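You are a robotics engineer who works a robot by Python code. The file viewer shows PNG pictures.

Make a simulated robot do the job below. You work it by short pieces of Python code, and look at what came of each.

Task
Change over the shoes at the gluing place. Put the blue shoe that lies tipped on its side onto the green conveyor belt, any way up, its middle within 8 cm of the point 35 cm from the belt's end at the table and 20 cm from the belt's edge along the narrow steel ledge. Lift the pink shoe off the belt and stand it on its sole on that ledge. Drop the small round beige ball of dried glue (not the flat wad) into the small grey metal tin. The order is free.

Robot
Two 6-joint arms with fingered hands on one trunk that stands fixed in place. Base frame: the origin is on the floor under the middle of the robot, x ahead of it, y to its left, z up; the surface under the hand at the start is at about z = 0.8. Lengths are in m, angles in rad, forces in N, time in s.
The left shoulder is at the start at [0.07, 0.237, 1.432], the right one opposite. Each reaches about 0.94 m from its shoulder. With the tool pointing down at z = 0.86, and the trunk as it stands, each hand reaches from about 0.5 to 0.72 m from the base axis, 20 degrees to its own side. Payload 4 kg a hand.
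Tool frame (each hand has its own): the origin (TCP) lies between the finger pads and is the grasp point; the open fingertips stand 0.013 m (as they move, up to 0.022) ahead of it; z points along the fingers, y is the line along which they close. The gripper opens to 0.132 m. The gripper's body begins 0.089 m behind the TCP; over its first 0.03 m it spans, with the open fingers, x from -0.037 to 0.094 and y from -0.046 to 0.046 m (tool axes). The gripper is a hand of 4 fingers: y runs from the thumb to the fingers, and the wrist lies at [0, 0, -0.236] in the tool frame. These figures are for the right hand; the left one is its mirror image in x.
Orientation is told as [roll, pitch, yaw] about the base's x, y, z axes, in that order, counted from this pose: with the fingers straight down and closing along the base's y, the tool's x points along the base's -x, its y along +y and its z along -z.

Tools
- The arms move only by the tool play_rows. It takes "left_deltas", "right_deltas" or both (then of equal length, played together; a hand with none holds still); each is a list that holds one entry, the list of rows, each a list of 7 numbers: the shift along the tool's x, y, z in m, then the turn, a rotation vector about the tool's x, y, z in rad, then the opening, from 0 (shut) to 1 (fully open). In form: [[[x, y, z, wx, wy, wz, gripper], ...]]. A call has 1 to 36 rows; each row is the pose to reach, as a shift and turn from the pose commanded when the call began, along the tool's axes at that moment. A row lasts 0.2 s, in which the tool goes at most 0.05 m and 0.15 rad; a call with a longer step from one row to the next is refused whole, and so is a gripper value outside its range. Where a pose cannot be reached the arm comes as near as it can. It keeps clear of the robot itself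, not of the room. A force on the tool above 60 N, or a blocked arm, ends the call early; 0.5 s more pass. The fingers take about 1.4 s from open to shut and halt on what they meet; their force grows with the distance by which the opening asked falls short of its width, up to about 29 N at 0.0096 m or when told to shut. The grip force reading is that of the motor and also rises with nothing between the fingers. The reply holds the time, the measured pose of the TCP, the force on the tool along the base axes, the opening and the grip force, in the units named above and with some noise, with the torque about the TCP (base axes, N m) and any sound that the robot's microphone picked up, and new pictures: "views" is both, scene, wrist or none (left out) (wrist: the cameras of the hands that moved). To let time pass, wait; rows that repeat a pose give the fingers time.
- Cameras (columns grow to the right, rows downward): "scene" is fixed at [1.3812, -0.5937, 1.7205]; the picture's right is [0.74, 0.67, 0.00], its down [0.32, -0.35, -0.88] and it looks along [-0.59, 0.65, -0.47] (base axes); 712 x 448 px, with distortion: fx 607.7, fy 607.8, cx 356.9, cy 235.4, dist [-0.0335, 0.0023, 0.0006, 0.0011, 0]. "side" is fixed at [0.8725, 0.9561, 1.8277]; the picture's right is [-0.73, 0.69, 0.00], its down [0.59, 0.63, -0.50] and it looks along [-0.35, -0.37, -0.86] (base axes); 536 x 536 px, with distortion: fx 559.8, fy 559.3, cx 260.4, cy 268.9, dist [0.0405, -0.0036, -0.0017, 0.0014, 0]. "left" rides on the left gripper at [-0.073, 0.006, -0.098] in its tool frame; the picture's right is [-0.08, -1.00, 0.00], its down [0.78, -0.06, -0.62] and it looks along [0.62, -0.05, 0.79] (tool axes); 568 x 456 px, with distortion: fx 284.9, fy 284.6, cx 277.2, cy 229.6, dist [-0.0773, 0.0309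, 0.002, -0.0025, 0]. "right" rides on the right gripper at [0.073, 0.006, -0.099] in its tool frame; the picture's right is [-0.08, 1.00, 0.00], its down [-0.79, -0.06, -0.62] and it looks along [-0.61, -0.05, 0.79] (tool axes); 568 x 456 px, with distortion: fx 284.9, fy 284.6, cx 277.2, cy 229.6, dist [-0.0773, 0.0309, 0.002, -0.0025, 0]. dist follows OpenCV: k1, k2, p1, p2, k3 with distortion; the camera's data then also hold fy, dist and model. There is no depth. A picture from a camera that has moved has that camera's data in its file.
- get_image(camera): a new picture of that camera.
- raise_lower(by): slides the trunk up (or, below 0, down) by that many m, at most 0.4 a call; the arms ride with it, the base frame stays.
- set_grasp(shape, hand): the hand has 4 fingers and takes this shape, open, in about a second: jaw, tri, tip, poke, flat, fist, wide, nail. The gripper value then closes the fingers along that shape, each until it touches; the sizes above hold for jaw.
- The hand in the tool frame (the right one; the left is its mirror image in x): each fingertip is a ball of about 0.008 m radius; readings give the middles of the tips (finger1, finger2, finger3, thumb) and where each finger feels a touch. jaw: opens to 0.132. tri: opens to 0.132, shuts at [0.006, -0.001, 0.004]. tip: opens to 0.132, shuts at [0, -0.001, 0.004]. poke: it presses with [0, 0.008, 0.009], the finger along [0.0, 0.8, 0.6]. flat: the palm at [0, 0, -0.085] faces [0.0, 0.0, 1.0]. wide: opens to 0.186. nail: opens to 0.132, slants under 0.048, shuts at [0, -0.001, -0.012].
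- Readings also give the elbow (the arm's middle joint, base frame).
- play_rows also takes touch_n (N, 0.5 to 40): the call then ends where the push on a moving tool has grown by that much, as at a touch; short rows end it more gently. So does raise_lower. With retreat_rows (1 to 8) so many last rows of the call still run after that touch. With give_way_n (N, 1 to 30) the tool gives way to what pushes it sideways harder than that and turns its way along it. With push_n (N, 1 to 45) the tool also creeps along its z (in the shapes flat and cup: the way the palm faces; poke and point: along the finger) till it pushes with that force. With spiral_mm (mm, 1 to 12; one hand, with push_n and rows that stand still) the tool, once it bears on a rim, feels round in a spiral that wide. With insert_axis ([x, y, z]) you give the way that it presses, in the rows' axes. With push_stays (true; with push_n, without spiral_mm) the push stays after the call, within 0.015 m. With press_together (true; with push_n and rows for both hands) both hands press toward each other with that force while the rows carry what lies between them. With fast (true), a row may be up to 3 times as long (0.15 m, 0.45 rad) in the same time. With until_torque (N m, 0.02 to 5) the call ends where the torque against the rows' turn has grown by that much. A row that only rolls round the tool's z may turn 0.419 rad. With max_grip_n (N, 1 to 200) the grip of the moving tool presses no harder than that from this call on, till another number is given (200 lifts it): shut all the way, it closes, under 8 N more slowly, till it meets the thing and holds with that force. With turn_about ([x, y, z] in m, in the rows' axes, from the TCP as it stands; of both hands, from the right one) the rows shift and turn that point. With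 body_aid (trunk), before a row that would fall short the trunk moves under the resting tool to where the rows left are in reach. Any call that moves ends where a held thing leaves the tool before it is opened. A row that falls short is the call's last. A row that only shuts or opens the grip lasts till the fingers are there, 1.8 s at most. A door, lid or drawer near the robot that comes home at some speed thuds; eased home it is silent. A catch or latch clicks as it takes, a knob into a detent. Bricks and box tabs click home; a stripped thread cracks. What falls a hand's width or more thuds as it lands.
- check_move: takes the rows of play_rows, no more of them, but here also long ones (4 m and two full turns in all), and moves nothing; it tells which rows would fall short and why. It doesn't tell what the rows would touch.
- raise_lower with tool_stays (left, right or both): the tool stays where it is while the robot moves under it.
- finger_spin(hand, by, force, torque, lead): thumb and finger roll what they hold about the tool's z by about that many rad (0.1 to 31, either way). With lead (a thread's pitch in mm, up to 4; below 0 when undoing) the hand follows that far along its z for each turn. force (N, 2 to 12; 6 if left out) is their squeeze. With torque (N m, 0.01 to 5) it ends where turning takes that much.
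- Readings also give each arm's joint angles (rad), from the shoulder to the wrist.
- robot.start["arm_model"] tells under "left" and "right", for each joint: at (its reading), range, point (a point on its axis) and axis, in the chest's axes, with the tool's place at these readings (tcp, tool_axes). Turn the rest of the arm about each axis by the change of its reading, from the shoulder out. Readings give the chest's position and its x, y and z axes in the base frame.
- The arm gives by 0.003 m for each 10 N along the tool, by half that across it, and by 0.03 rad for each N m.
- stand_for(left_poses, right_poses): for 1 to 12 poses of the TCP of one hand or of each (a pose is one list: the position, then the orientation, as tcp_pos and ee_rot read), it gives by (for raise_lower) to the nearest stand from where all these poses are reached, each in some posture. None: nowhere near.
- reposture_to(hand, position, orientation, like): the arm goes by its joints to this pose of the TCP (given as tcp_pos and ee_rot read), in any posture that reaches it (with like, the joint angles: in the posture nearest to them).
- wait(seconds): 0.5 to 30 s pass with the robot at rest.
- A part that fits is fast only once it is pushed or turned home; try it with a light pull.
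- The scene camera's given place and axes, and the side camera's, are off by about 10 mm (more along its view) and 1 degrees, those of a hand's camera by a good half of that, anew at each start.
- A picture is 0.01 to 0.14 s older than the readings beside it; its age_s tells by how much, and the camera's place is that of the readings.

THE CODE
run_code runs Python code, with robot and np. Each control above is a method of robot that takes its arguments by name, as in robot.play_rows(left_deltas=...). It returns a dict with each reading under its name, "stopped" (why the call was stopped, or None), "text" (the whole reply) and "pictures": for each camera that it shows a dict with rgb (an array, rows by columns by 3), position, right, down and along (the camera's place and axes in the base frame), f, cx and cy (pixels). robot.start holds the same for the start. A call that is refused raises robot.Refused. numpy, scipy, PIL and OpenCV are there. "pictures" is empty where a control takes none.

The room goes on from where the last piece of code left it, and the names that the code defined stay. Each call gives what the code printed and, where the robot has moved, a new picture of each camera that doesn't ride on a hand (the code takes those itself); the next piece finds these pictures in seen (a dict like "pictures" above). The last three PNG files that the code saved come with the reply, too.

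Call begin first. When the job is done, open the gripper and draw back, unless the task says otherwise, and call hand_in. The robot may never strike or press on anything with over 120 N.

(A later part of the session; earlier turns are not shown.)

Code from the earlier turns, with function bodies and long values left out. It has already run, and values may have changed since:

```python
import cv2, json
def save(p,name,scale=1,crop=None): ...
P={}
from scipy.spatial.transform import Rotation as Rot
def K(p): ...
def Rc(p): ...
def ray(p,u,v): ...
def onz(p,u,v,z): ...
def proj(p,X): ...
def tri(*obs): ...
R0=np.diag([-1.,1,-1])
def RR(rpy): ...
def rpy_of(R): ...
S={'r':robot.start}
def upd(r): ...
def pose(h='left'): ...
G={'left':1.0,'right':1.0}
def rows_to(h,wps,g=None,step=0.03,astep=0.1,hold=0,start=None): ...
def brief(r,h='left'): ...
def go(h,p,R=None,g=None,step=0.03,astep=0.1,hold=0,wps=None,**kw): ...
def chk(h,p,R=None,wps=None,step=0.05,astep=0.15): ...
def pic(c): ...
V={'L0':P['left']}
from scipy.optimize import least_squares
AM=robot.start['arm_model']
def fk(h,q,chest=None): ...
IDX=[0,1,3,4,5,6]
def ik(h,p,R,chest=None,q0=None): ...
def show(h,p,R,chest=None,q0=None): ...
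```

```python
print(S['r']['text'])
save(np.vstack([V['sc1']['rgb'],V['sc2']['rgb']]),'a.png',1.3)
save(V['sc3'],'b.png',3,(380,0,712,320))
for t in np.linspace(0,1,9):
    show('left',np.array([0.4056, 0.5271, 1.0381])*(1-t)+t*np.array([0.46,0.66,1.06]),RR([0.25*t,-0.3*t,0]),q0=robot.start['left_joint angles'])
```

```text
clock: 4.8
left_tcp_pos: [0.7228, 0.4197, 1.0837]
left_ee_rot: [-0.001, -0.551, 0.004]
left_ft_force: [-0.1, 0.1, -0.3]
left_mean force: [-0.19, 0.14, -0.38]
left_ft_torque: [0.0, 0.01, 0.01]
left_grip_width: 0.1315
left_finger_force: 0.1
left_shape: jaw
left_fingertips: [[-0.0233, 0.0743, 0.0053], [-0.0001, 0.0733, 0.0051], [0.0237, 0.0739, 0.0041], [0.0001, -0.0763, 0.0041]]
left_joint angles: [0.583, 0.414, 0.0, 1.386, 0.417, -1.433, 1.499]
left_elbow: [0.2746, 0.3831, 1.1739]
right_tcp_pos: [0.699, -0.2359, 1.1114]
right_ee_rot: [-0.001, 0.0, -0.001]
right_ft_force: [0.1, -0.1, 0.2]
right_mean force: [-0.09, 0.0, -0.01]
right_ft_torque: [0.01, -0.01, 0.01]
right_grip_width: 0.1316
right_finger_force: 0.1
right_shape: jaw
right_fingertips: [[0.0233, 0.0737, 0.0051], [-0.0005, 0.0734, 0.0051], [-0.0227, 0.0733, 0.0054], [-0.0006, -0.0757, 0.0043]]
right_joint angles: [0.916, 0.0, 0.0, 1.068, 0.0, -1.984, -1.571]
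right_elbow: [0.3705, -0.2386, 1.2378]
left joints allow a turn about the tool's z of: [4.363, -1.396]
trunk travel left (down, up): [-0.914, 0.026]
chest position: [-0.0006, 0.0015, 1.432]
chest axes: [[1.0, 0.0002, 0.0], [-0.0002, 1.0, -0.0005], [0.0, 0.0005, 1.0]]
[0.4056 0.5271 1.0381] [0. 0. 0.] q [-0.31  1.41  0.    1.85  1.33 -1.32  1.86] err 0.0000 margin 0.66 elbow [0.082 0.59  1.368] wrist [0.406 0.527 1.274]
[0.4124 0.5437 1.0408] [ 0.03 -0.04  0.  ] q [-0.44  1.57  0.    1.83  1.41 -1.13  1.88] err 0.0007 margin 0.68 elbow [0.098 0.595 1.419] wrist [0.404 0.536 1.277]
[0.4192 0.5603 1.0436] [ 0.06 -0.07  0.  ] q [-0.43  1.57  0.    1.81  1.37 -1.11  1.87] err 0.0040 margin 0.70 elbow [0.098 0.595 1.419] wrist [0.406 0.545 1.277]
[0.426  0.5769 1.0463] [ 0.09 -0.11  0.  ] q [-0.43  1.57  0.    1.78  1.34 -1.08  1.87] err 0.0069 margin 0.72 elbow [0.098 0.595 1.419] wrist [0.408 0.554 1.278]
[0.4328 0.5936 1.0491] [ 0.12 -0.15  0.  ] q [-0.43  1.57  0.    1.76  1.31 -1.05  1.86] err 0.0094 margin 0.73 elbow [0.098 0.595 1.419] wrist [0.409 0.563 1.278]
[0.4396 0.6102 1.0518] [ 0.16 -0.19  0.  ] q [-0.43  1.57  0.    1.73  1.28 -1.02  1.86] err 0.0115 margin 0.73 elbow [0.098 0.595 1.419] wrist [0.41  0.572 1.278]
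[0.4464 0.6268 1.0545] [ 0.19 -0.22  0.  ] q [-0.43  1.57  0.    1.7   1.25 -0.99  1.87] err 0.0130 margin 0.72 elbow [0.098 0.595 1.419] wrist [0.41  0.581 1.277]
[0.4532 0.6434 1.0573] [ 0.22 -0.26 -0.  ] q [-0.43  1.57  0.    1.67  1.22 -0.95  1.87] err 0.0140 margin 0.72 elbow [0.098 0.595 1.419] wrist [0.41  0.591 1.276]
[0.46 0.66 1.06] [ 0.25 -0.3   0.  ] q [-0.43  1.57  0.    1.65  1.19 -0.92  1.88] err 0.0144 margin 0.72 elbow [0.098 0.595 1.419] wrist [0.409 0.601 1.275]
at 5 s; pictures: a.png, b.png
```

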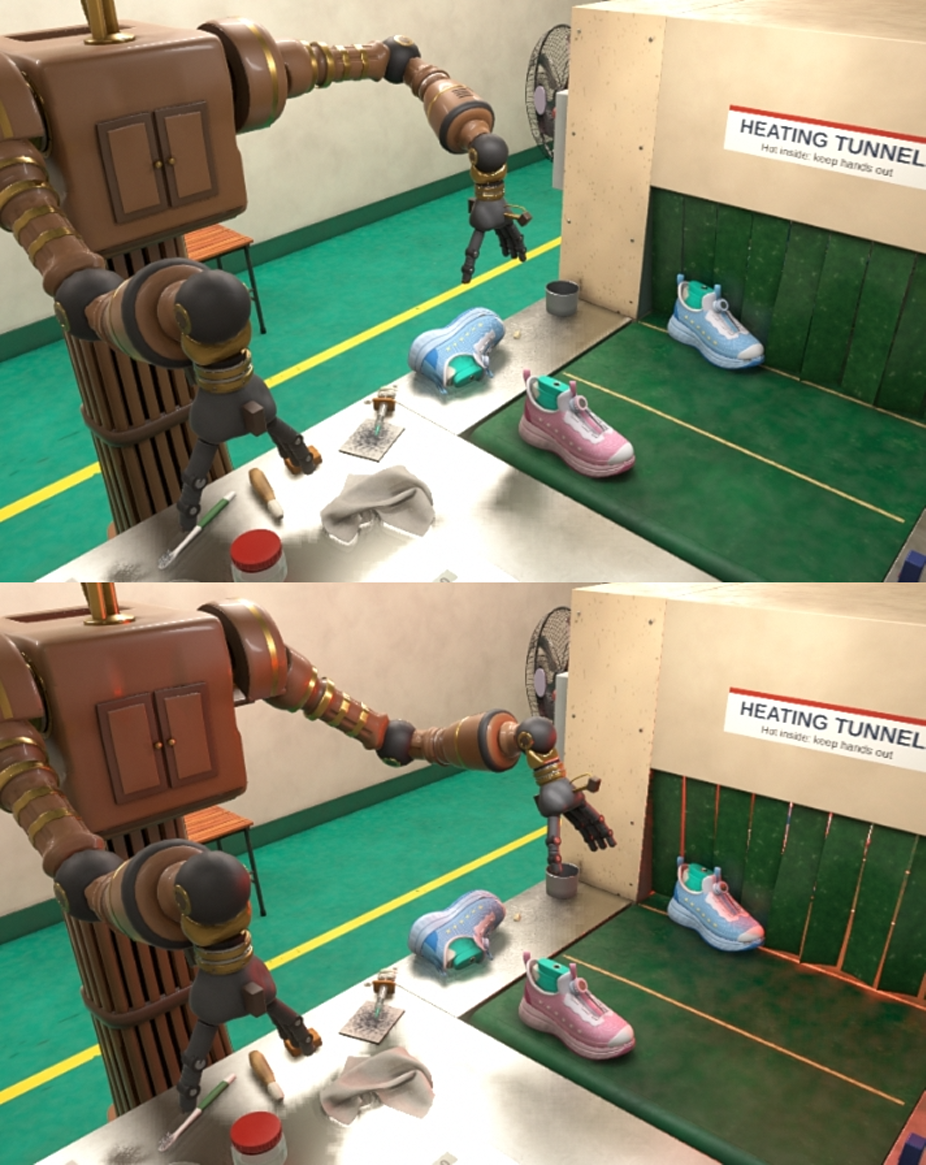

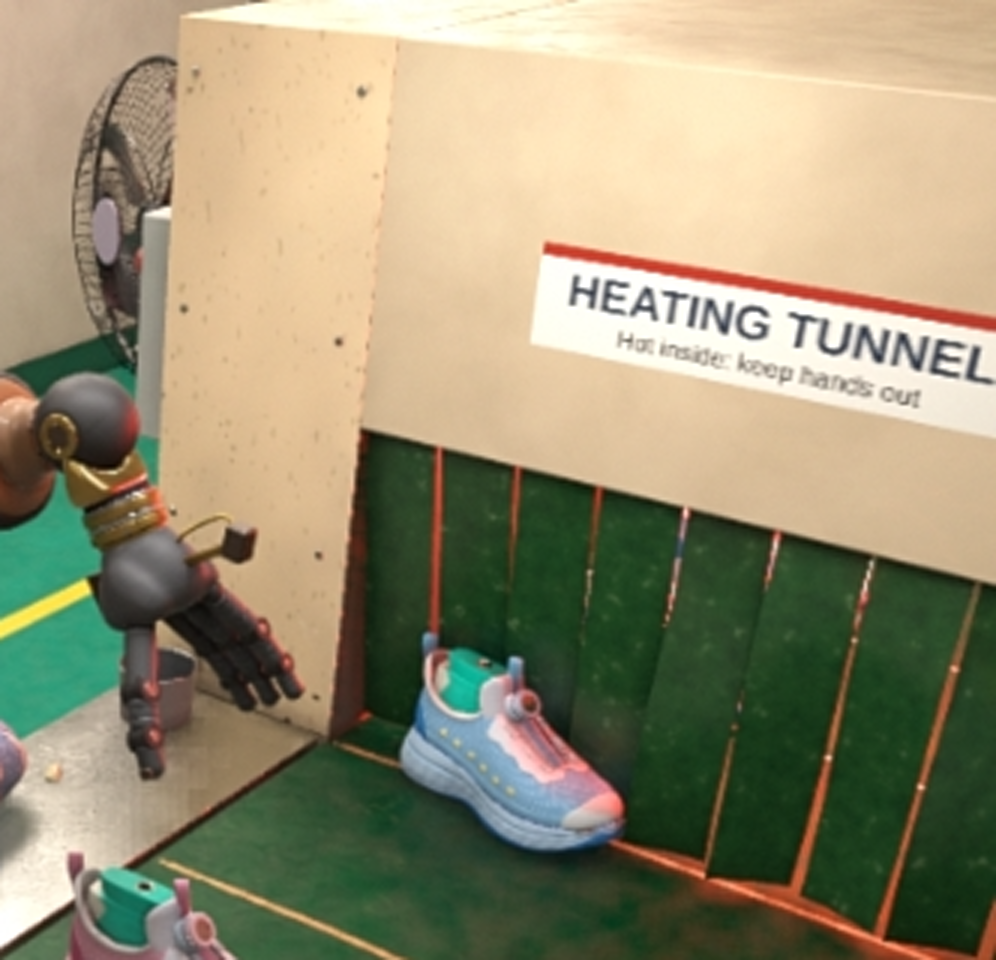

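```python
def pathchk(h,wps,chest=None,verbose=False,start=None,q0=None):
    pp,Rp=pose(h) if start is None else start
    q=np.array(S['r'][h+'_joint angles']) if q0 is None else q0; worst=0;mm=9
    for p,R in wps:
        p=np.array(p,float);R=Rp if R is None else R
        rv=Rot.from_matrix(Rp.T@R).as_rotvec()
        for t in np.linspace(0,1,7)[1:]:
            q,e,mg=ik(h,pp+(p-pp)*t,Rp@Rot.from_rotvec(rv*t).as_matrix(),chest,q); worst=max(worst,e);mm=min(mm,mg)
        pts=fk(h,q,chest)[2]
        print(' ',p,'q',q.round(2),'worst %.4f minmargin %.2f'%(worst,mm),'elbow',pts[3].round(3),'wrist',pts[5].round(3))
        pp,Rp=p,R
    return q
w=[([0.56,0.55,1.04],RR([0,-0.1,-0.8])),([0.46,0.62,1.0],RR([0,0,-1.57]))]
pathchk('left',w); chk('left',None,wps=w)
```

```text
[0.56 0.55 1.04] q [ 0.47  0.75  0.    1.28  0.76 -1.77  0.59] worst 0.0000 minmargin 0.24 elbow [0.218 0.48  1.213] wrist [0.544 0.567 1.275]
  [0.46 0.62 1.  ] q [ 0.14  1.    0.    1.37  0.98 -1.6  -0.17] worst 0.0000 minmargin 0.24 elbow [0.127 0.538 1.244] wrist [0.46  0.62  1.236]
every row is in reach
left fingertips at the last pose, as now bent (base frame): [[0.534, 0.597, 0.992], [0.534, 0.62, 0.992], [0.534, 0.643, 0.992], [0.384, 0.62, 0.993]]
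at 5 s; pictures: scene, side
```

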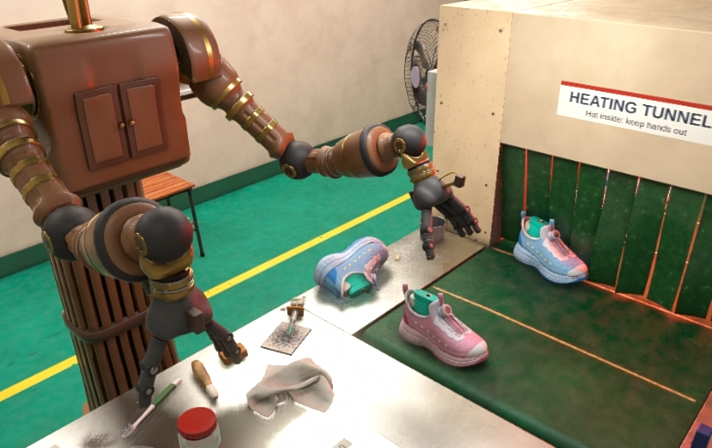

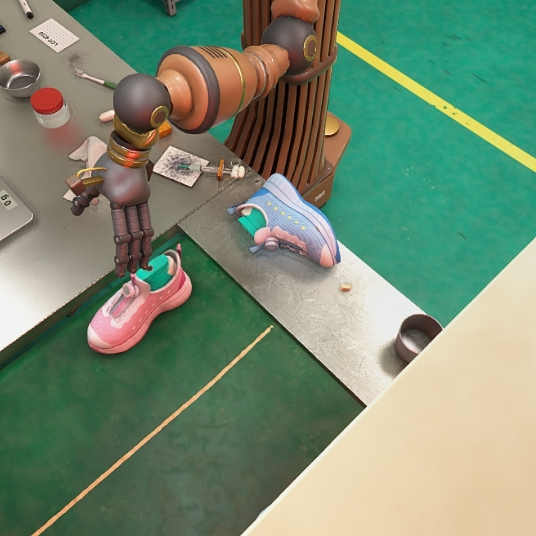

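```python
go('left',*w[0],hold=2); V['L4']=pic('left')
go('left',*w[1],hold=2); V['L5']=pic('left');V['sc5']=pic('scene');V['sd5']=pic('side'); T5=S['r']
go('left',[0.42,0.44,1.02],RR([0,0,-1.57]),hold=2); V['L6']=pic('left');V['sc6']=pic('scene');V['sd6']=pic('side'); T6=S['r']
save(V['L4'],'a.png',2);save(V['L5'],'b.png',2);save(V['L6'],'c.png',2)
```

```text
left pos [0.5596, 0.5484, 1.0364] rot [0.003, -0.1, -0.8] F [-0.2, -0.6, 0.5] T [0.02, 0.0, 0.0] w 0.1315 ff 0.1 elb [0.217, 0.4824, 1.212] q [0.464, 0.747, 0.0, 1.29, 0.763, -1.763, 0.593] stopped None chest 1.4324
left pos [0.4588, 0.6246, 0.9984] rot [-0.001, 0.0, -1.563] F [-0.3, -0.5, 0.4] T [0.01, 0.01, 0.0] w 0.1315 ff 0.0 elb [0.1248, 0.5399, 1.2471] q [0.129, 1.007, 0.0, 1.37, 0.995, -1.593, -0.164] stopped None chest 1.4324
left pos [0.4185, 0.4363, 1.0231] rot [0.0, -0.002, -1.575] F [0.1, -0.8, 0.3] T [-0.01, 0.02, -0.01] w 0.1315 ff 0.1 elb [0.0892, 0.5228, 1.2167] q [-0.063, 0.929, 0.0, 1.983, 0.949, -1.752, 0.328] stopped None chest 1.4324
at 13 s; pictures: scene, side, a.png, b.png, c.png
```

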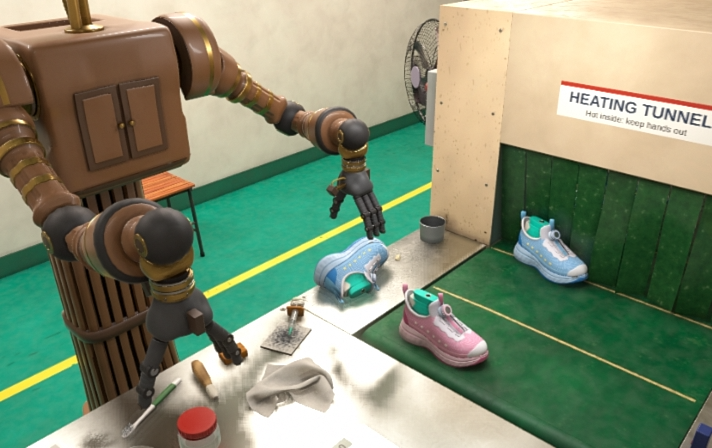

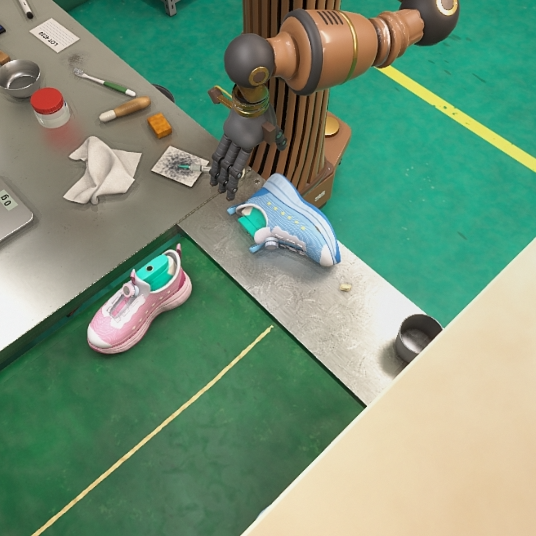

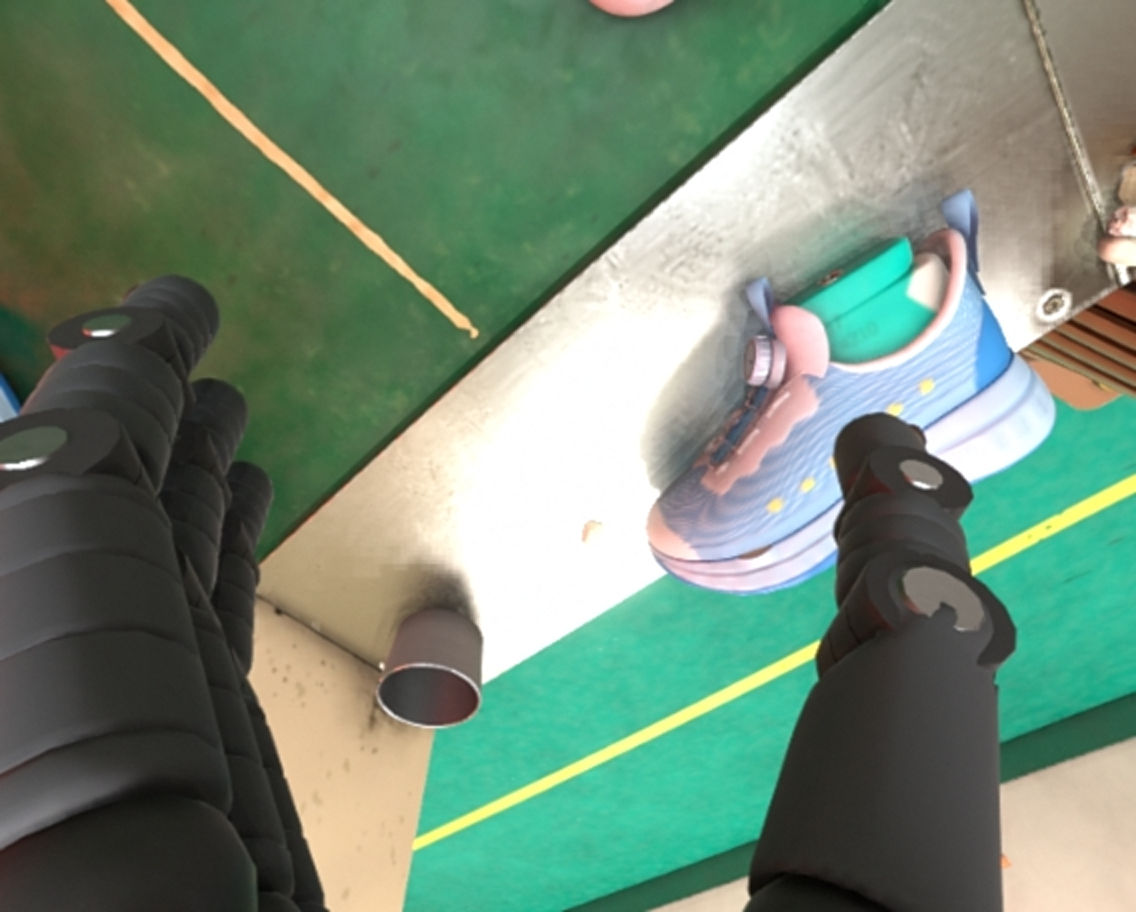

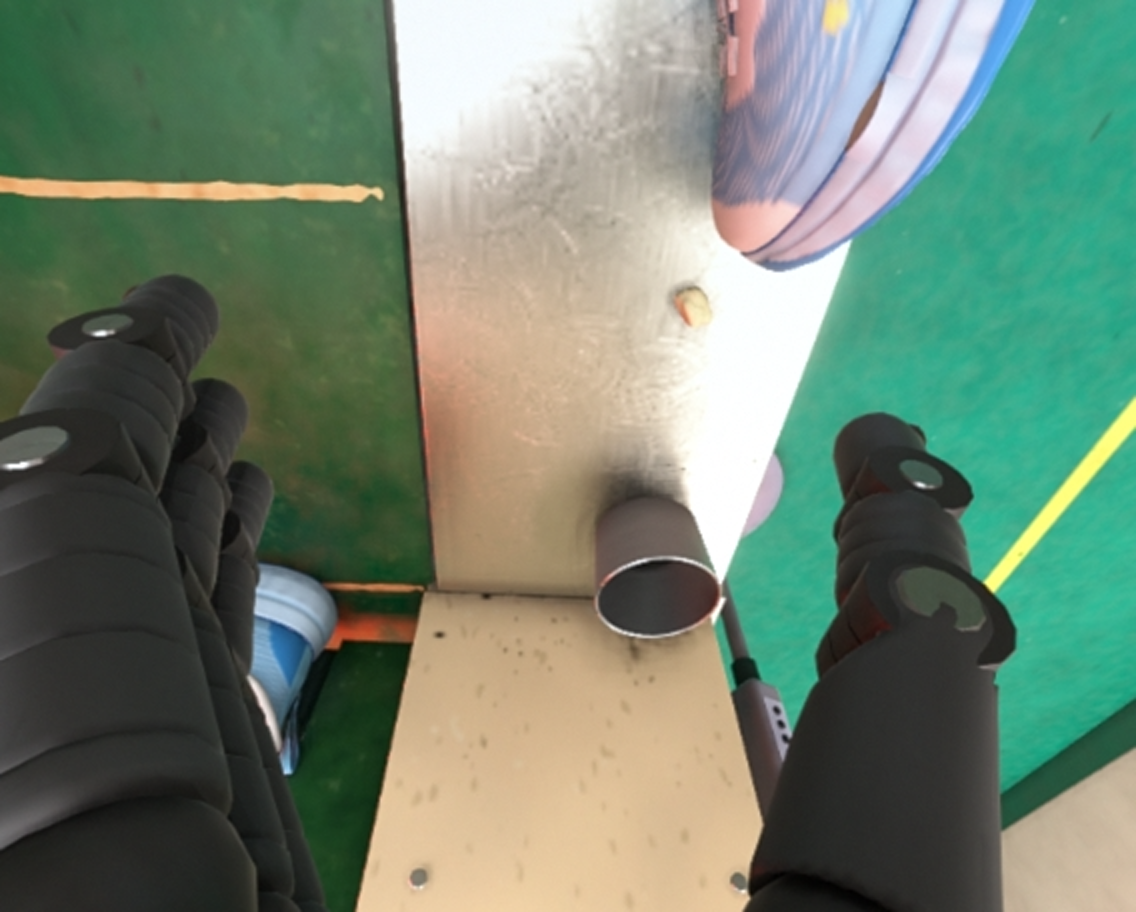

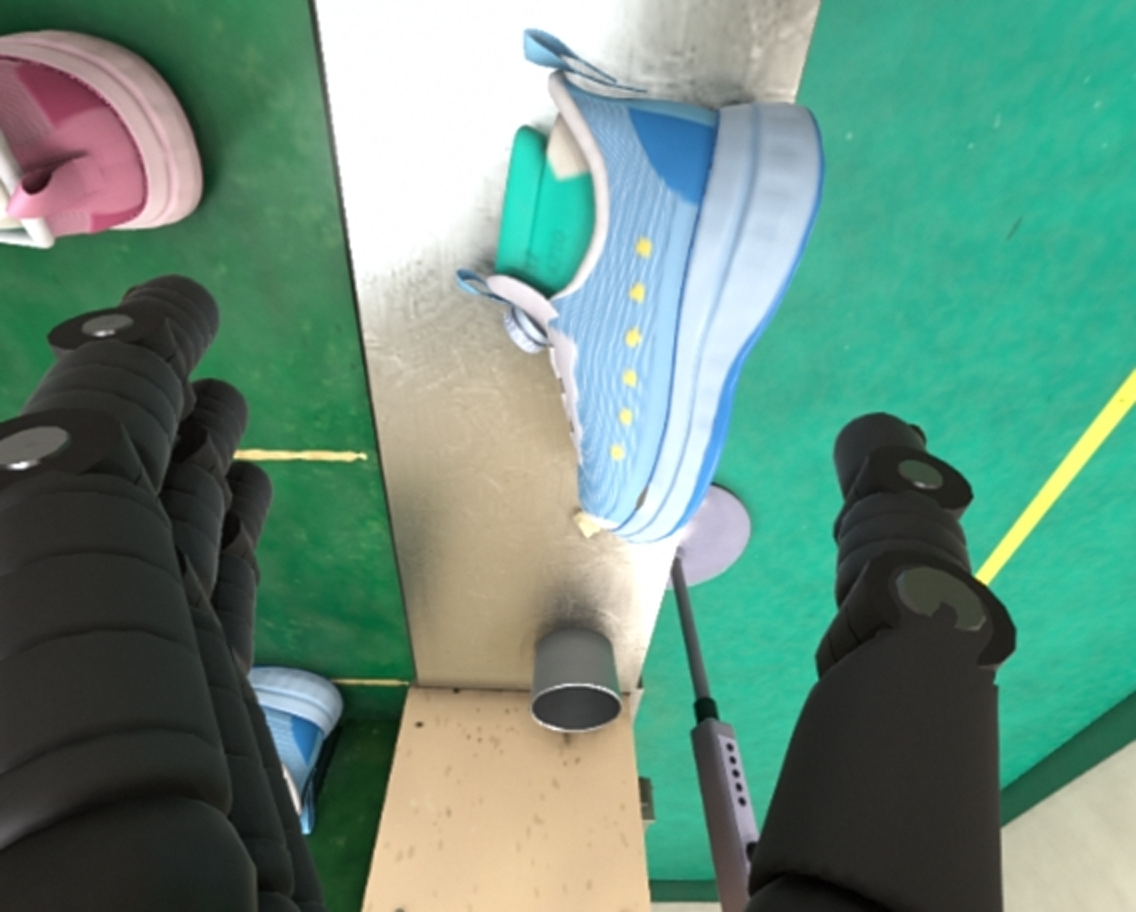

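```python
V['sc']=P['scene'];V['sd']=P['side']
OBS={}
def add(n,**k):
    OBS.setdefault(n,{}).update({c:(u/2-.25,v/2-.25) for c,(u,v) in k.items()})
for c,l in dict(L0=[(519,294),(565,298),(606,297),(646,295),(688,295),(727,297)],L1=[(544,311),(589,316),(629,316),(669,314),(709,314),(748,316)],L2=[(539,779),(572,779),(601,775),(630,770),(662,768),(690,765)],L4=[(775,505),(808,486),None,None,(895,410),(926,386)],L5=[(836,14)],L6=[(617,452),(626,416),(629,378),(633,338),(638,292),(644,246)],sd=[(608,456),(593,447),(579,438),(566,428),(552,417),(537,407)]).items():
    for i,x in enumerate(l):
        if x: add('d%d'%(i+1),**{c:x})
add('line',L2=(433,485),L4=(476,334),L5=(382,194),L6=(366,457),sc=(868,574),sd=(545,652))
add('ball',L0=(298,226),L1=(327,243),L5=(692,306),L6=(588,523),sc=(795,515),sd=(691,574))
add('phole',L2=(812,307),L3=(532,516),sc=(857,590),sd=(299,537))
add('screw',L0=(830,351),L1=(847,370),L4=(1053,305),sd=(515,363))
add('corner',L3=(677,671),sc=(705,669),sd=(354,449))
add('rivR',L5=(418,878),sc=(972,370))
add('rivL',L5=(738,881),sc=(875,341))
add('tin',L4=(429,694),L5=(658,597),L6=(576,707),sc=(865,442))
add('ledgeend',L5=(437,588),L6=(417,686),sc=(972,491))
add('ptab',L2=(802,457),L3=(528,657),sc=(810,569),sd=(358,490))
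add('bhole',L2=(679,645),L3=(484,794),L4=(831,277))
add('card1',L0=(1036,305),L1=(1053,325),L2=(1055,688),sd=(417,323))
add('card2',L2=(1043,595),L3=(735,778),sc=(622,659),sd=(383,374))
add('lineB',sc=(1391,801))
del OBS['lineB']
def corr(p,x):
    # x: rotvec (camera axes), shift (camera axes)
    R=Rc(p); U,_,Vt=np.linalg.svd(R);R=U@Vt
    R2=Rot.from_rotvec(x[:3]).as_matrix()@R
    q=dict(p);q['right'],q['down'],q['along']=R2; q['position']=np.array(p['position'])+R.T@x[3:6]; return q
def grp(c): return 0 if c[0]=='L' else (1 if c.startswith('sc') else 2)
def BA():
    names=list(OBS)
    X0=np.array([tri(*[(V[c],*uv) for c,uv in OBS[n].items()])[0] for n in names])
    def f(x):
        C={c:corr(V[c],x[6*grp(c):6*grp(c)+6]) for c in set(c for n in names for c in OBS[n])}
        X=x[18:].reshape(-1,3);res=[]
        for n,Xi in zip(names,X):
            for c,uv in OBS[n].items(): res+=list((proj(C[c],Xi)[0]-uv)/0.8)
        res+=list(x[0:3]/0.01)+list(x[3:6]/0.005)+list(x[6:9]/0.017)+list(x[9:12]/0.012)+list(x[12:15]/0.017)+list(x[15:18]/0.012)
        return np.array(res)
    s=least_squares(f,np.r_[np.zeros(18),X0.ravel()],loss='soft_l1',x_scale=0.01)
    print('cal',s.x[:18].reshape(3,6),'rms',np.sqrt(np.mean(s.fun[:-18]**2))*0.8)
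    i=0;PT={}
    for n,Xi in zip(names,s.x[18:].reshape(-1,3)):
        k=len(OBS[n]);print(n,Xi,np.linalg.norm(s.fun[i:i+2*k].reshape(-1,2),axis=1).round(1)*0.8);i+=2*k;PT[n]=Xi
    return s.x[:18].reshape(3,6),PT
CAL,PT=BA()
```

```text
cal [[-0.0009  0.0086 -0.009   0.0035  0.0025 -0.0006]
 [-0.0069  0.0084 -0.0038 -0.0014 -0.0112  0.0337]
 [ 0.005   0.0307 -0.0027  0.0234 -0.0034 -0.0082]] rms 6.365118462195799
d1 [0.3776 0.5415 0.8902] [0.32 1.04 0.88 0.32 1.44 1.12 0.72]
d2 [0.3766 0.52   0.8886] [0.32 0.56 0.56 1.36 0.32 1.12]
d3 [0.377  0.5007 0.8843] [0.56 0.24 0.32 0.56 0.96]
d4 [0.3777 0.4812 0.8804] [0.4  0.24 0.16 0.16 0.24]
d5 [0.3779 0.4602 0.8775] [0.24 0.88 0.88 0.48 0.64 0.32]
d6 [0.3777 0.4401 0.8747] [0.56 0.48 0.4  0.8  0.64 1.12]
line [0.5431 0.6261 0.7975] [0.32 0.16 1.04 0.88 0.48 0.56]
ball [0.3791 0.6696 0.8112] [0.8  0.64 0.56 0.72 0.4  0.56]
phole [0.6703 0.4218 0.9266] [0.4  0.56 0.56 0.4 ]
screw [0.3214 0.3402 0.8091] [0.16 0.48 0.08 1.2 ]
corner [0.533  0.3052 0.8105] [0.64 0.32 0.8 ]
rivR [0.5086 0.9186 1.0038] [0.08 0.16]
rivL [0.3329 0.9171 1.0036] [0.   0.08]
tin [0.3731 0.8468 0.8638] [0.32 0.48 0.32 0.56]
ledgeend [0.5299 0.9173 0.8074] [0.72 1.04 0.32]
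ptab [0.5966 0.4195 0.9283] [1.36 0.4  1.44 0.64]
bhole [0.4426 0.4442 0.8325] [0.48 0.48 0.32]
card1 [0.3192 0.0934 0.6778] [ 0.16  0.   52.64  9.76]
card2 [0.4495 0.2461 0.8166] [62.32  4.8   0.4   1.76]
at 13 s; pictures: none, as the robot has not moved
```

```python
del OBS['card1'],OBS['card2']
CAL,PT=BA()
def cc(p,g=0): return corr(p,CAL[g])
C={c:corr(V[c],CAL[grp(c)]) for c in V}
def o2(c,u,v,z): return onz(C[c],u/2-.25,v/2-.25,z)
def t2(**k): return tri(*[(C[c],u/2-.25,v/2-.25) for c,(u,v) in k.items()])
zl=0.807
print('ledge outer',o2('L0',220,341,zl),o2('L0',803,375,zl),o2('L5',850,243,zl),o2('L5',740,540,zl),o2('L6',818,5,zl))
print('ledge inner',o2('L2',275,499,zl),o2('L2',830,523,zl),o2('L5',393,5,zl),o2('L5',435,580,zl))
print('table edge',o2('L3',737,3,zl),o2('L3',680,660,zl),o2('L0',875,378,zl))
print('belt end',o2('L3',693,3,0.78),o2('L3',655,600,0.78),'flat end',o2('L3',648,3,0.797),o2('L3',607,630,0.797))
print('tin rim',o2('L5',596,600,0.864),o2('L5',720,597,0.864),o2('L5',655,558,.864),o2('L5',655,637,.864))
print('tin base',o2('L5',648,497,zl))
print('ball',o2('L5',674,300,.811),o2('L5',712,312,.811),o2('L5',692,287,.811),o2('L5',695,326,.811))
def ortho(p,z,x0,x1,y0,y1,res=0.0005):
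    xs=np.arange(x1,x0,-res);ys=np.arange(y1,y0,-res)
    Y,X=np.meshgrid(ys,xs);Pt=np.c_[X.ravel(),Y.ravel(),np.full(X.size,z)]
    uv=proj(p,Pt).reshape(*X.shape,2).astype(np.float32)
    im=cv2.remap(p['rgb'],uv[...,0],uv[...,1],cv2.INTER_CUBIC)
    for x in np.arange(np.ceil(x0*20)/20,x1,0.05):
        r=int((x1-x)/res);cv2.line(im,(0,r),(im.shape[1],r),(255,255,0),1);cv2.putText(im,'x%.2f'%x,(0,r-2),0,0.45,(255,0,0),1)
    for y in np.arange(np.ceil(y0*20)/20,y1,0.05):
        r=int((y1-y)/res);cv2.line(im,(r,0),(r,im.shape[0]),(255,255,0),1);cv2.putText(im,'y%.2f'%y,(r+2,12),0,0.45,(255,0,0),1)
    return im
save(ortho(C['L3'],0.82,0.5,0.9,0.25,0.6),'a.png')
save(np.vstack([ortho(C['L0'],0.85,0.26,0.5,0.28,0.72),ortho(C['L6'],0.85,0.26,0.5,0.28,0.72)]),'b.png')
save(np.hstack([cv2.resize(V['L5']['rgb'][130:180,320:370],None,fx=8,fy=8,interpolation=cv2.INTER_CUBIC),cv2.resize(V['L0']['rgb'][88:138,125:175],None,fx=8,fy=8,interpolation=cv2.INTER_CUBIC),cv2.resize(V['sd']['rgb'][262:312,320:370],None,fx=8,fy=8,interpolation=cv2.INTER_CUBIC)]),'c.png')
```

```text
cal [[ 0.0004  0.0084 -0.0088  0.0034  0.0013  0.0004]
 [-0.0044  0.0088 -0.0043 -0.0025 -0.0145  0.016 ]
 [ 0.0093  0.0095 -0.0019 -0.001  -0.0076 -0.0046]] rms 0.4502400707702172
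d1 [0.3778 0.5415 0.8889] [0.32 1.04 0.88 0.4  1.2  1.04 0.56]
d2 [0.3767 0.52   0.8872] [0.32 0.64 0.64 1.36 0.32 1.2 ]
d3 [0.377  0.5007 0.8828] [0.56 0.32 0.4  0.56 0.96]
d4 [0.3777 0.4812 0.8788] [0.48 0.24 0.32 0.16 0.32]
d5 [0.3779 0.4602 0.876 ] [0.24 0.96 1.04 0.48 0.64 0.32]
d6 [0.3777 0.4401 0.8732] [0.64 0.48 0.56 0.72 0.64 0.72]
line [0.5432 0.6261 0.7959] [0.32 0.16 1.04 0.8  0.4  0.72]
ball [0.3789 0.6698 0.8096] [0.8  0.64 0.56 0.64 0.64 0.72]
phole [0.6709 0.4217 0.9252] [0.32 0.64 0.48 0.16]
screw [0.3206 0.3396 0.8065] [0.08 0.4  0.24 0.48]
corner [0.5308 0.3044 0.8049] [0.24 0.16 0.24]
rivR [0.509  0.9214 1.0021] [0.08 0.16]
rivL [0.3319 0.9198 1.0019] [0.08 0.32]
tin [0.3731 0.8468 0.8628] [0.32 0.56 0.24 0.48]
ledgeend [0.5304 0.9197 0.8047] [0.8  1.12 0.4 ]
ptab [0.5972 0.4194 0.9269] [1.28 0.48 1.2  0.56]
bhole [0.4431 0.4442 0.8316] [0.48 0.48 0.4 ]
ledge outer [0.3023 0.738  0.807 ] [0.3019 0.3522 0.807 ] [0.3035 0.6291 0.807 ] [0.3029 0.8463 0.807 ] [0.3041 0.3458 0.807 ]
ledge inner [0.5301 0.7363 0.807 ] [0.5313 0.3308 0.807 ] [0.5274 0.5489 0.807 ] [0.5295 0.9065 0.807 ]
table edge [1.0082 0.3009 0.807 ] [0.5409 0.3039 0.807 ] [0.3036 0.3011 0.807 ]
belt end [1.0235 0.325  0.78  ] [0.5774 0.3205 0.78  ] flat end [1.0087 0.3605 0.797 ] [0.5584 0.3594 0.797 ]
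tin rim [0.413  0.8501 0.864 ] [0.3323 0.8423 0.864 ] [0.3819 0.8078 0.864 ] [0.3669 0.8884 0.864 ]
tin base [0.3787 0.8089 0.807 ]
ball [0.3896 0.6661 0.811 ] [0.3677 0.6711 0.811 ] [0.3815 0.6582 0.811 ] [0.3752 0.6799 0.811 ]
at 13 s; pictures: a.png, b.png, c.png
```

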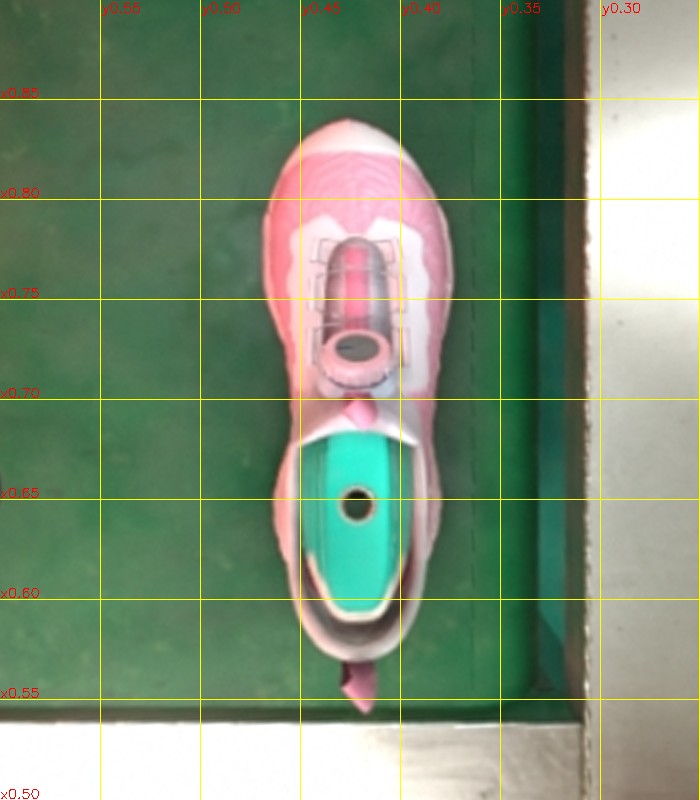

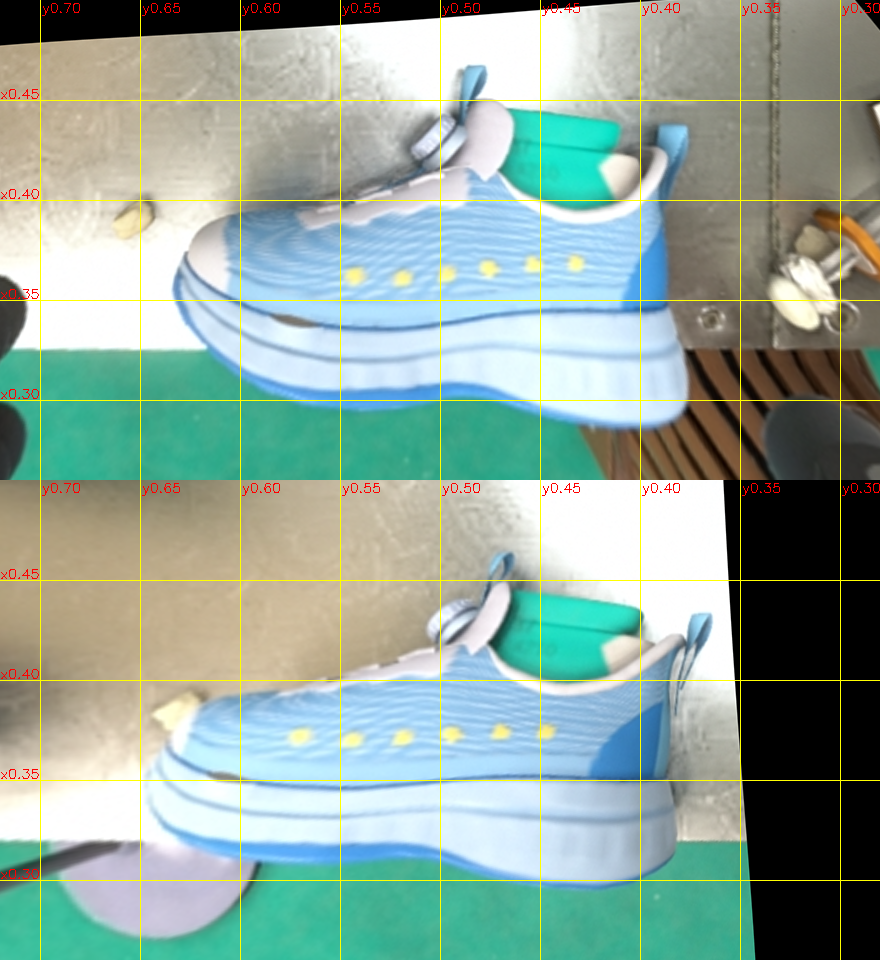

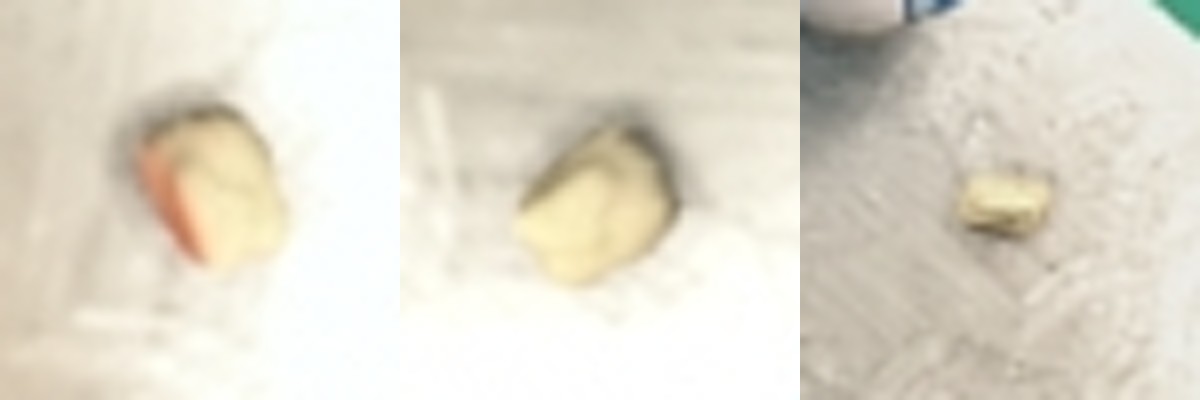

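```python
print('other blue',o2('L2',79,120,0.81),o2('L2',28,320,0.81),t2(L5=(290,773),L6=(307,832),sc=(1047,424)))
def Rt(yaw,tilt):  # tilt toward the camera's side (tool leans so that camera goes up)
    return Rot.from_euler('z',yaw).as_matrix()@RR([0,-tilt,0])
qn=np.array([0.1,0.7,0,1.4,0.7,-1.3,1.5])
for cz in [1.432,1.3,1.22,1.15]:
    print('chest',cz)
    show('left',[0.365,0.525,0.838],Rt(1.57,0.4),cz,qn)
    show('left',[0.365,0.525,0.838],Rt(1.4,0.4),cz,qn)
    show('left',[0.365,0.525,0.838],Rt(-1.57,0.4),cz,qn)
    show('left',[0.735,0.67,0.83],Rt(0.58,0.45),cz,qn)
    show('left',[0.715,0.66,0.83],Rt(0.58,0.4),cz,qn)
    show('left',[0.373,0.847,0.89],Rt(1.1,0.4),cz,qn)
    show('left',[0.69,0.42,0.84],Rt(0,0.),cz,qn)
```

```text
other blue [0.7772 0.8583 0.81  ] [0.6479 0.9017 0.81  ] (array([0.6162, 0.9725, 0.9294]), [0.0016, 0.0016, 0.0009])
chest 1.432
[0.365 0.525 0.838] [-0.   -0.4   1.57] q [-0.1   0.54  0.    1.52  0.17 -1.49  3.  ] err 0.0605 margin 0.00 elbow [0.07  0.421 1.123] wrist [0.403 0.446 1.047]
[0.365 0.525 0.838] [ 0.  -0.4  1.4] q [-0.22  0.58  0.    1.63  0.18 -1.4   3.  ] err 0.0283 margin 0.00 elbow [0.036 0.432 1.132] wrist [0.369 0.438 1.05 ]
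[0.365 0.525 0.838] [ 0.   -0.4  -1.57] q [-0.12  0.85  0.    1.21  1.31 -1.35 -0.4 ] err 0.0000 margin 0.66 elbow [0.071 0.505 1.193] wrist [0.365 0.617 1.056]
[0.735 0.67  0.83 ] [ 0.   -0.45  0.58] q [ 0.85  0.49  0.    0.18  0.31 -0.57  1.64] err 0.0841 margin 0.14 elbow [0.328 0.405 1.248] wrist [0.575 0.566 1.072]
[0.715 0.66  0.83 ] [ 0.   -0.4   0.58] q [ 0.85  0.49  0.    0.18  0.32 -0.63  1.63] err 0.0717 margin 0.14 elbow [0.328 0.406 1.248] wrist [0.574 0.568 1.072]
[0.373 0.847 0.89 ] [-0.  -0.4  1.1] q [ 0.05  1.    0.    0.76  0.92 -0.85  2.07] err 0.0000 margin 0.73 elbow [0.111 0.539 1.241] wrist [0.331 0.765 1.108]
[0.69 0.42 0.84] [0. 0. 0.] q [ 0.95  0.25  0.    0.18  0.16 -1.09  1.3 ] err 0.0296 margin 0.14 elbow [0.37  0.326 1.256] wrist [0.657 0.41  1.088]
chest 1.3
[0.365 0.525 0.838] [-0.   -0.4   1.57] q [-0.04  0.58  0.    1.84  0.09 -1.91  3.  ] err 0.0797 margin 0.00 elbow [0.09  0.433 1.   ] wrist [0.429 0.4   1.037]
[0.365 0.525 0.838] [ 0.  -0.4  1.4] q [-0.14  0.68  0.    1.9   0.23 -1.79  3.  ] err 0.0592 margin 0.00 elbow [0.063 0.463 1.021] wrist [0.401 0.411 1.038]
[0.365 0.525 0.838] [ 0.   -0.4  -1.57] q [-0.45  1.34  0.    1.57  1.78 -1.16 -0.19] err 0.0000 margin 0.70 elbow [0.061 0.585 1.212] wrist [0.365 0.617 1.056]
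[0.735 0.67  0.83 ] [ 0.   -0.45  0.58] q [ 1.04  0.54  0.    0.18  0.25 -0.79  1.61] err 0.0310 margin 0.14 elbow [0.351 0.42  1.171] wrist [0.619 0.594 1.048]
[0.715 0.66  0.83 ] [ 0.   -0.4   0.58] q [ 1.04  0.54  0.    0.18  0.26 -0.86  1.6 ] err 0.0197 margin 0.14 elbow [0.351 0.421 1.173] wrist [0.619 0.597 1.051]
[0.373 0.847 0.89 ] [-0.  -0.4  1.1] q [-0.63  1.57  0.    1.14  1.53 -0.7   2.38] err 0.0033 margin 0.52 elbow [0.095 0.595 1.282] wrist [0.334 0.767 1.106]
[0.69 0.42 0.84] [0. 0. 0.] q [ 0.9   0.28  0.    0.63  0.18 -1.56  1.34] err 0.0000 margin 0.45 elbow [0.359 0.337 1.112] wrist [0.69  0.42  1.076]
chest 1.22
[0.365 0.525 0.838] [-0.   -0.4   1.57] q [ 0.01  0.66  0.    1.94  0.14 -2.01  3.  ] err 0.0916 margin 0.00 elbow [0.104 0.456 0.937] wrist [0.433 0.398 1.015]
[0.365 0.525 0.838] [ 0.  -0.4  1.4] q [-0.04  0.74  0.    2.03  0.27 -2.01  3.  ] err 0.0727 margin 0.00 elbow [0.09  0.478 0.954] wrist [0.414 0.395 1.032]
[0.365 0.525 0.838] [ 0.   -0.4  -1.57] q [-0.5   1.57  0.    1.58  2.02 -1.17 -0.2 ] err 0.0286 margin 0.66 elbow [0.097 0.595 1.205] wrist [0.398 0.622 1.043]
[0.735 0.67  0.83 ] [ 0.   -0.45  0.58] q [ 1.17  0.56  0.    0.18  0.2  -0.94  1.6 ] err 0.0095 margin 0.14 elbow [0.361 0.426 1.13 ] wrist [0.64  0.607 1.043]
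[0.715 0.66  0.83 ] [ 0.   -0.4   0.58] q [ 1.1   0.57  0.    0.3   0.23 -1.07  1.61] err 0.0000 margin 0.26 elbow [0.353 0.429 1.112] wrist [0.638 0.61  1.048]
[0.373 0.847 0.89 ] [-0.  -0.4  1.1] q [-0.38  1.57  0.    1.07  1.5  -0.97  2.26] err 0.0319 margin 0.74 elbow [0.099 0.595 1.209] wrist [0.363 0.786 1.104]
[0.69 0.42 0.84] [0. 0. 0.] q [ 0.91  0.31  0.    0.86  0.19 -1.78  1.37] err 0.0000 margin 0.22 elbow [0.358 0.345 1.035] wrist [0.69  0.42  1.076]
chest 1.15
[0.365 0.525 0.838] [-0.   -0.4   1.57] q [ 0.1   0.86  0.    1.91  0.43 -2.01  3.  ] err 0.1159 margin 0.00 elbow [0.124 0.509 0.921] wrist [0.449 0.445 1.009]
[0.365 0.525 0.838] [ 0.  -0.4  1.4] q [ 0.05  0.92  0.    2.01  0.51 -2.01  3.  ] err 0.0921 margin 0.00 elbow [0.111 0.522 0.935] wrist [0.43  0.429 1.022]
[0.365 0.525 0.838] [ 0.   -0.4  -1.57] q [-0.3   1.57  0.    1.58  1.99 -1.4  -0.11] err 0.0500 margin 0.61 elbow [0.099 0.595 1.141] wrist [0.426 0.624 1.041]
[0.735 0.67  0.83 ] [ 0.   -0.45  0.58] q [ 1.17  0.58  0.    0.37  0.19 -1.15  1.62] err 0.0000 margin 0.33 elbow [0.358 0.433 1.064] wrist [0.649 0.614 1.043]
[0.715 0.66  0.83 ] [ 0.   -0.4   0.58] q [ 1.04  0.6   0.    0.59  0.26 -1.31  1.66] err 0.0000 margin 0.56 elbow [0.341 0.439 1.029] wrist [0.638 0.61  1.048]
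[0.373 0.847 0.89 ] [-0.  -0.4  1.1] q [-0.13  1.57  0.    1.04  1.41 -1.21  2.19] err 0.0438 margin 0.80 elbow [0.101 0.595 1.146] wrist [0.376 0.796 1.11 ]
[0.69 0.42 0.84] [0. 0. 0.] q [ 0.97  0.32  0.    0.95  0.19 -1.94  1.37] err 0.0000 margin 0.07 elbow [0.367 0.349 0.983] wrist [0.69  0.42  1.076]
at 13 s; pictures: none, as the robot has not moved
```

```python
w=[([0.37,0.47,0.99],RR([0,0,-2.9]))]
pathchk('left',w); 
go('left',*w[0],hold=2); V['L7']=pic('left')
w=[([0.40,0.36,0.96],Rt(-1.9,0.5))]
pathchk('left',w); r=chk('left',None,wps=w)
save(V['L7'],'a.png',2)
```

```text
[0.37 0.47 0.99] q [-0.38  1.24  0.    1.99  1.12 -1.35 -0.92] worst 0.0000 minmargin 0.30 elbow [0.055 0.576 1.313] wrist [0.37  0.47  1.226]
left pos [0.3718, 0.4713, 0.9905] rot [-0.003, 0.0, -2.901] F [-0.7, 1.5, -0.4] T [-0.01, -0.02, -0.03] w 0.1315 ff 0.0 elb [0.0545, 0.5742, 1.3126] q [-0.372, 1.236, 0.0, 1.991, 1.117, -1.365, -0.927] stopped None chest 1.4323
  [0.4  0.36 0.96] q [-0.03  0.73  0.    1.7   1.23 -1.75 -0.18] worst 0.0000 minmargin 0.24 elbow [0.094 0.477 1.166] wrist [0.437 0.467 1.167]
every row is in reach
left fingertips at the last pose, as now bent (base frame): [[0.463, 0.314, 0.966], [0.469, 0.333, 0.955], [0.476, 0.352, 0.944], [0.327, 0.383, 0.955]]
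at 17 s; pictures: scene, side, a.png
```

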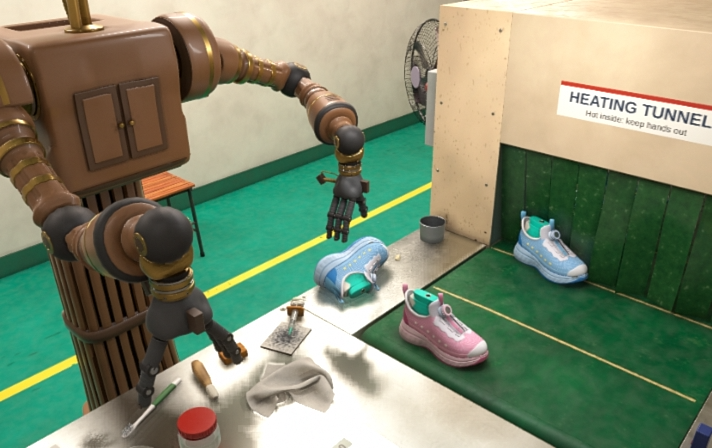

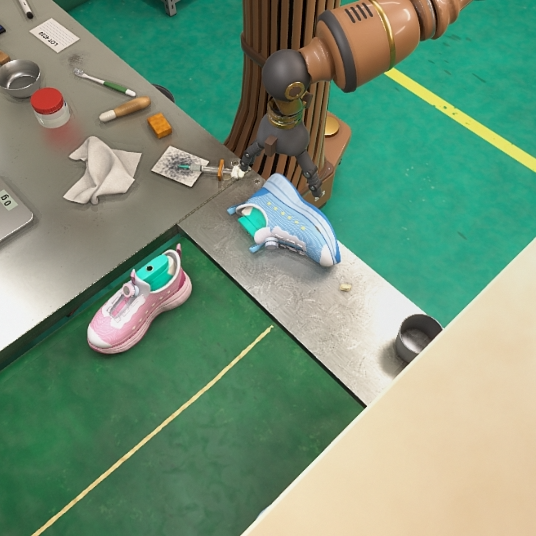

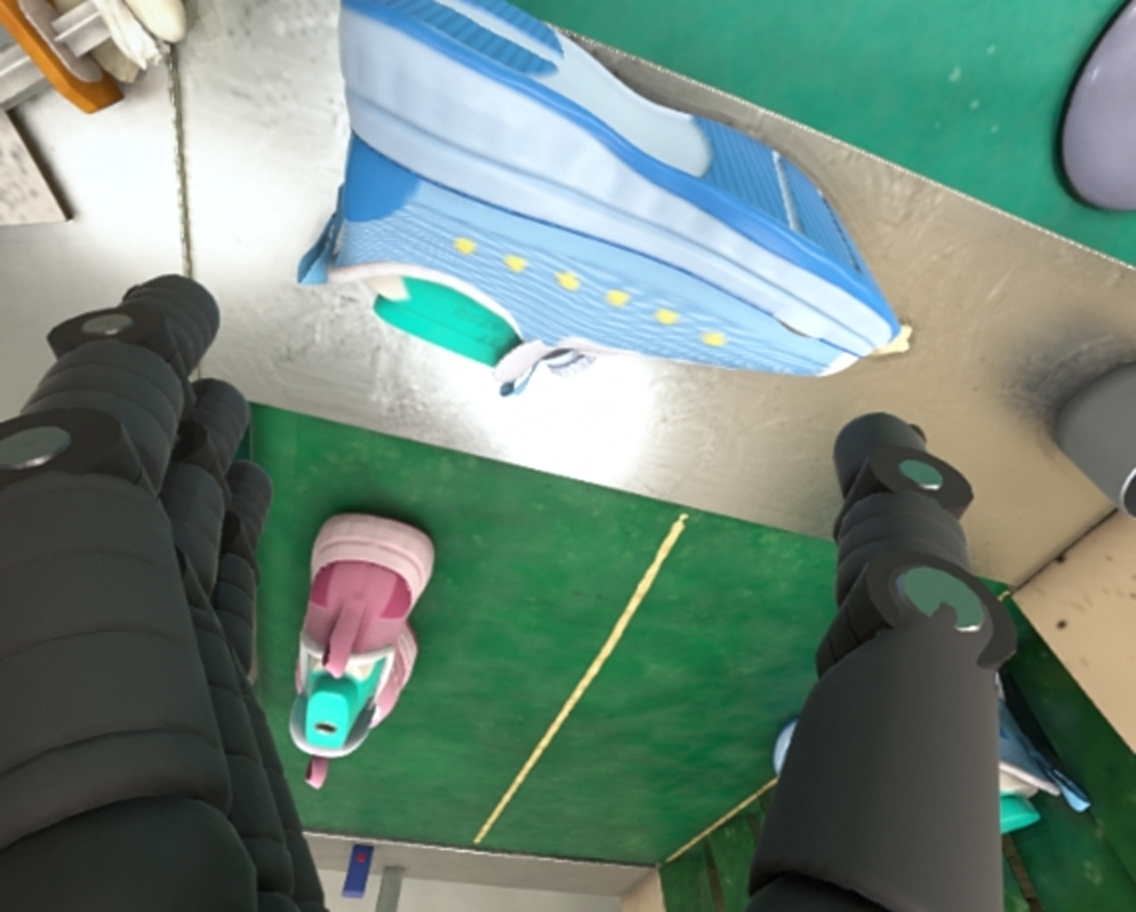

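```python
go('left',[0.39,0.37,0.975],Rt(-1.9,0.5),hold=2); V['L8']=pic('left')
for c in ['L7','L8']: C[c]=cc(V[c])
print(proj(C['L7'],[PT['d1'],PT['d6'],PT['line']])*2+.5)
save(V['L8'],'a.png',2)
save(ortho(C['L8'],0.805,0.29,0.41,0.23,0.36,res=0.00015),'b.png')
```

```text
left pos [0.3877, 0.3696, 0.9755] rot [0.006, -0.501, -1.901] F [0.1, 0.7, -0.6] T [0.0, -0.02, -0.02] w 0.1315 ff 0.1 elb [0.0828, 0.4993, 1.1897] q [-0.079, 0.827, 0.0, 1.754, 1.321, -1.702, -0.15] stopped None chest 1.4323
[[713.9359 338.2188]
 [462.5763 246.4247]
 [685.3322 515.2719]]
at 20 s; pictures: scene, side, a.png, b.png
```

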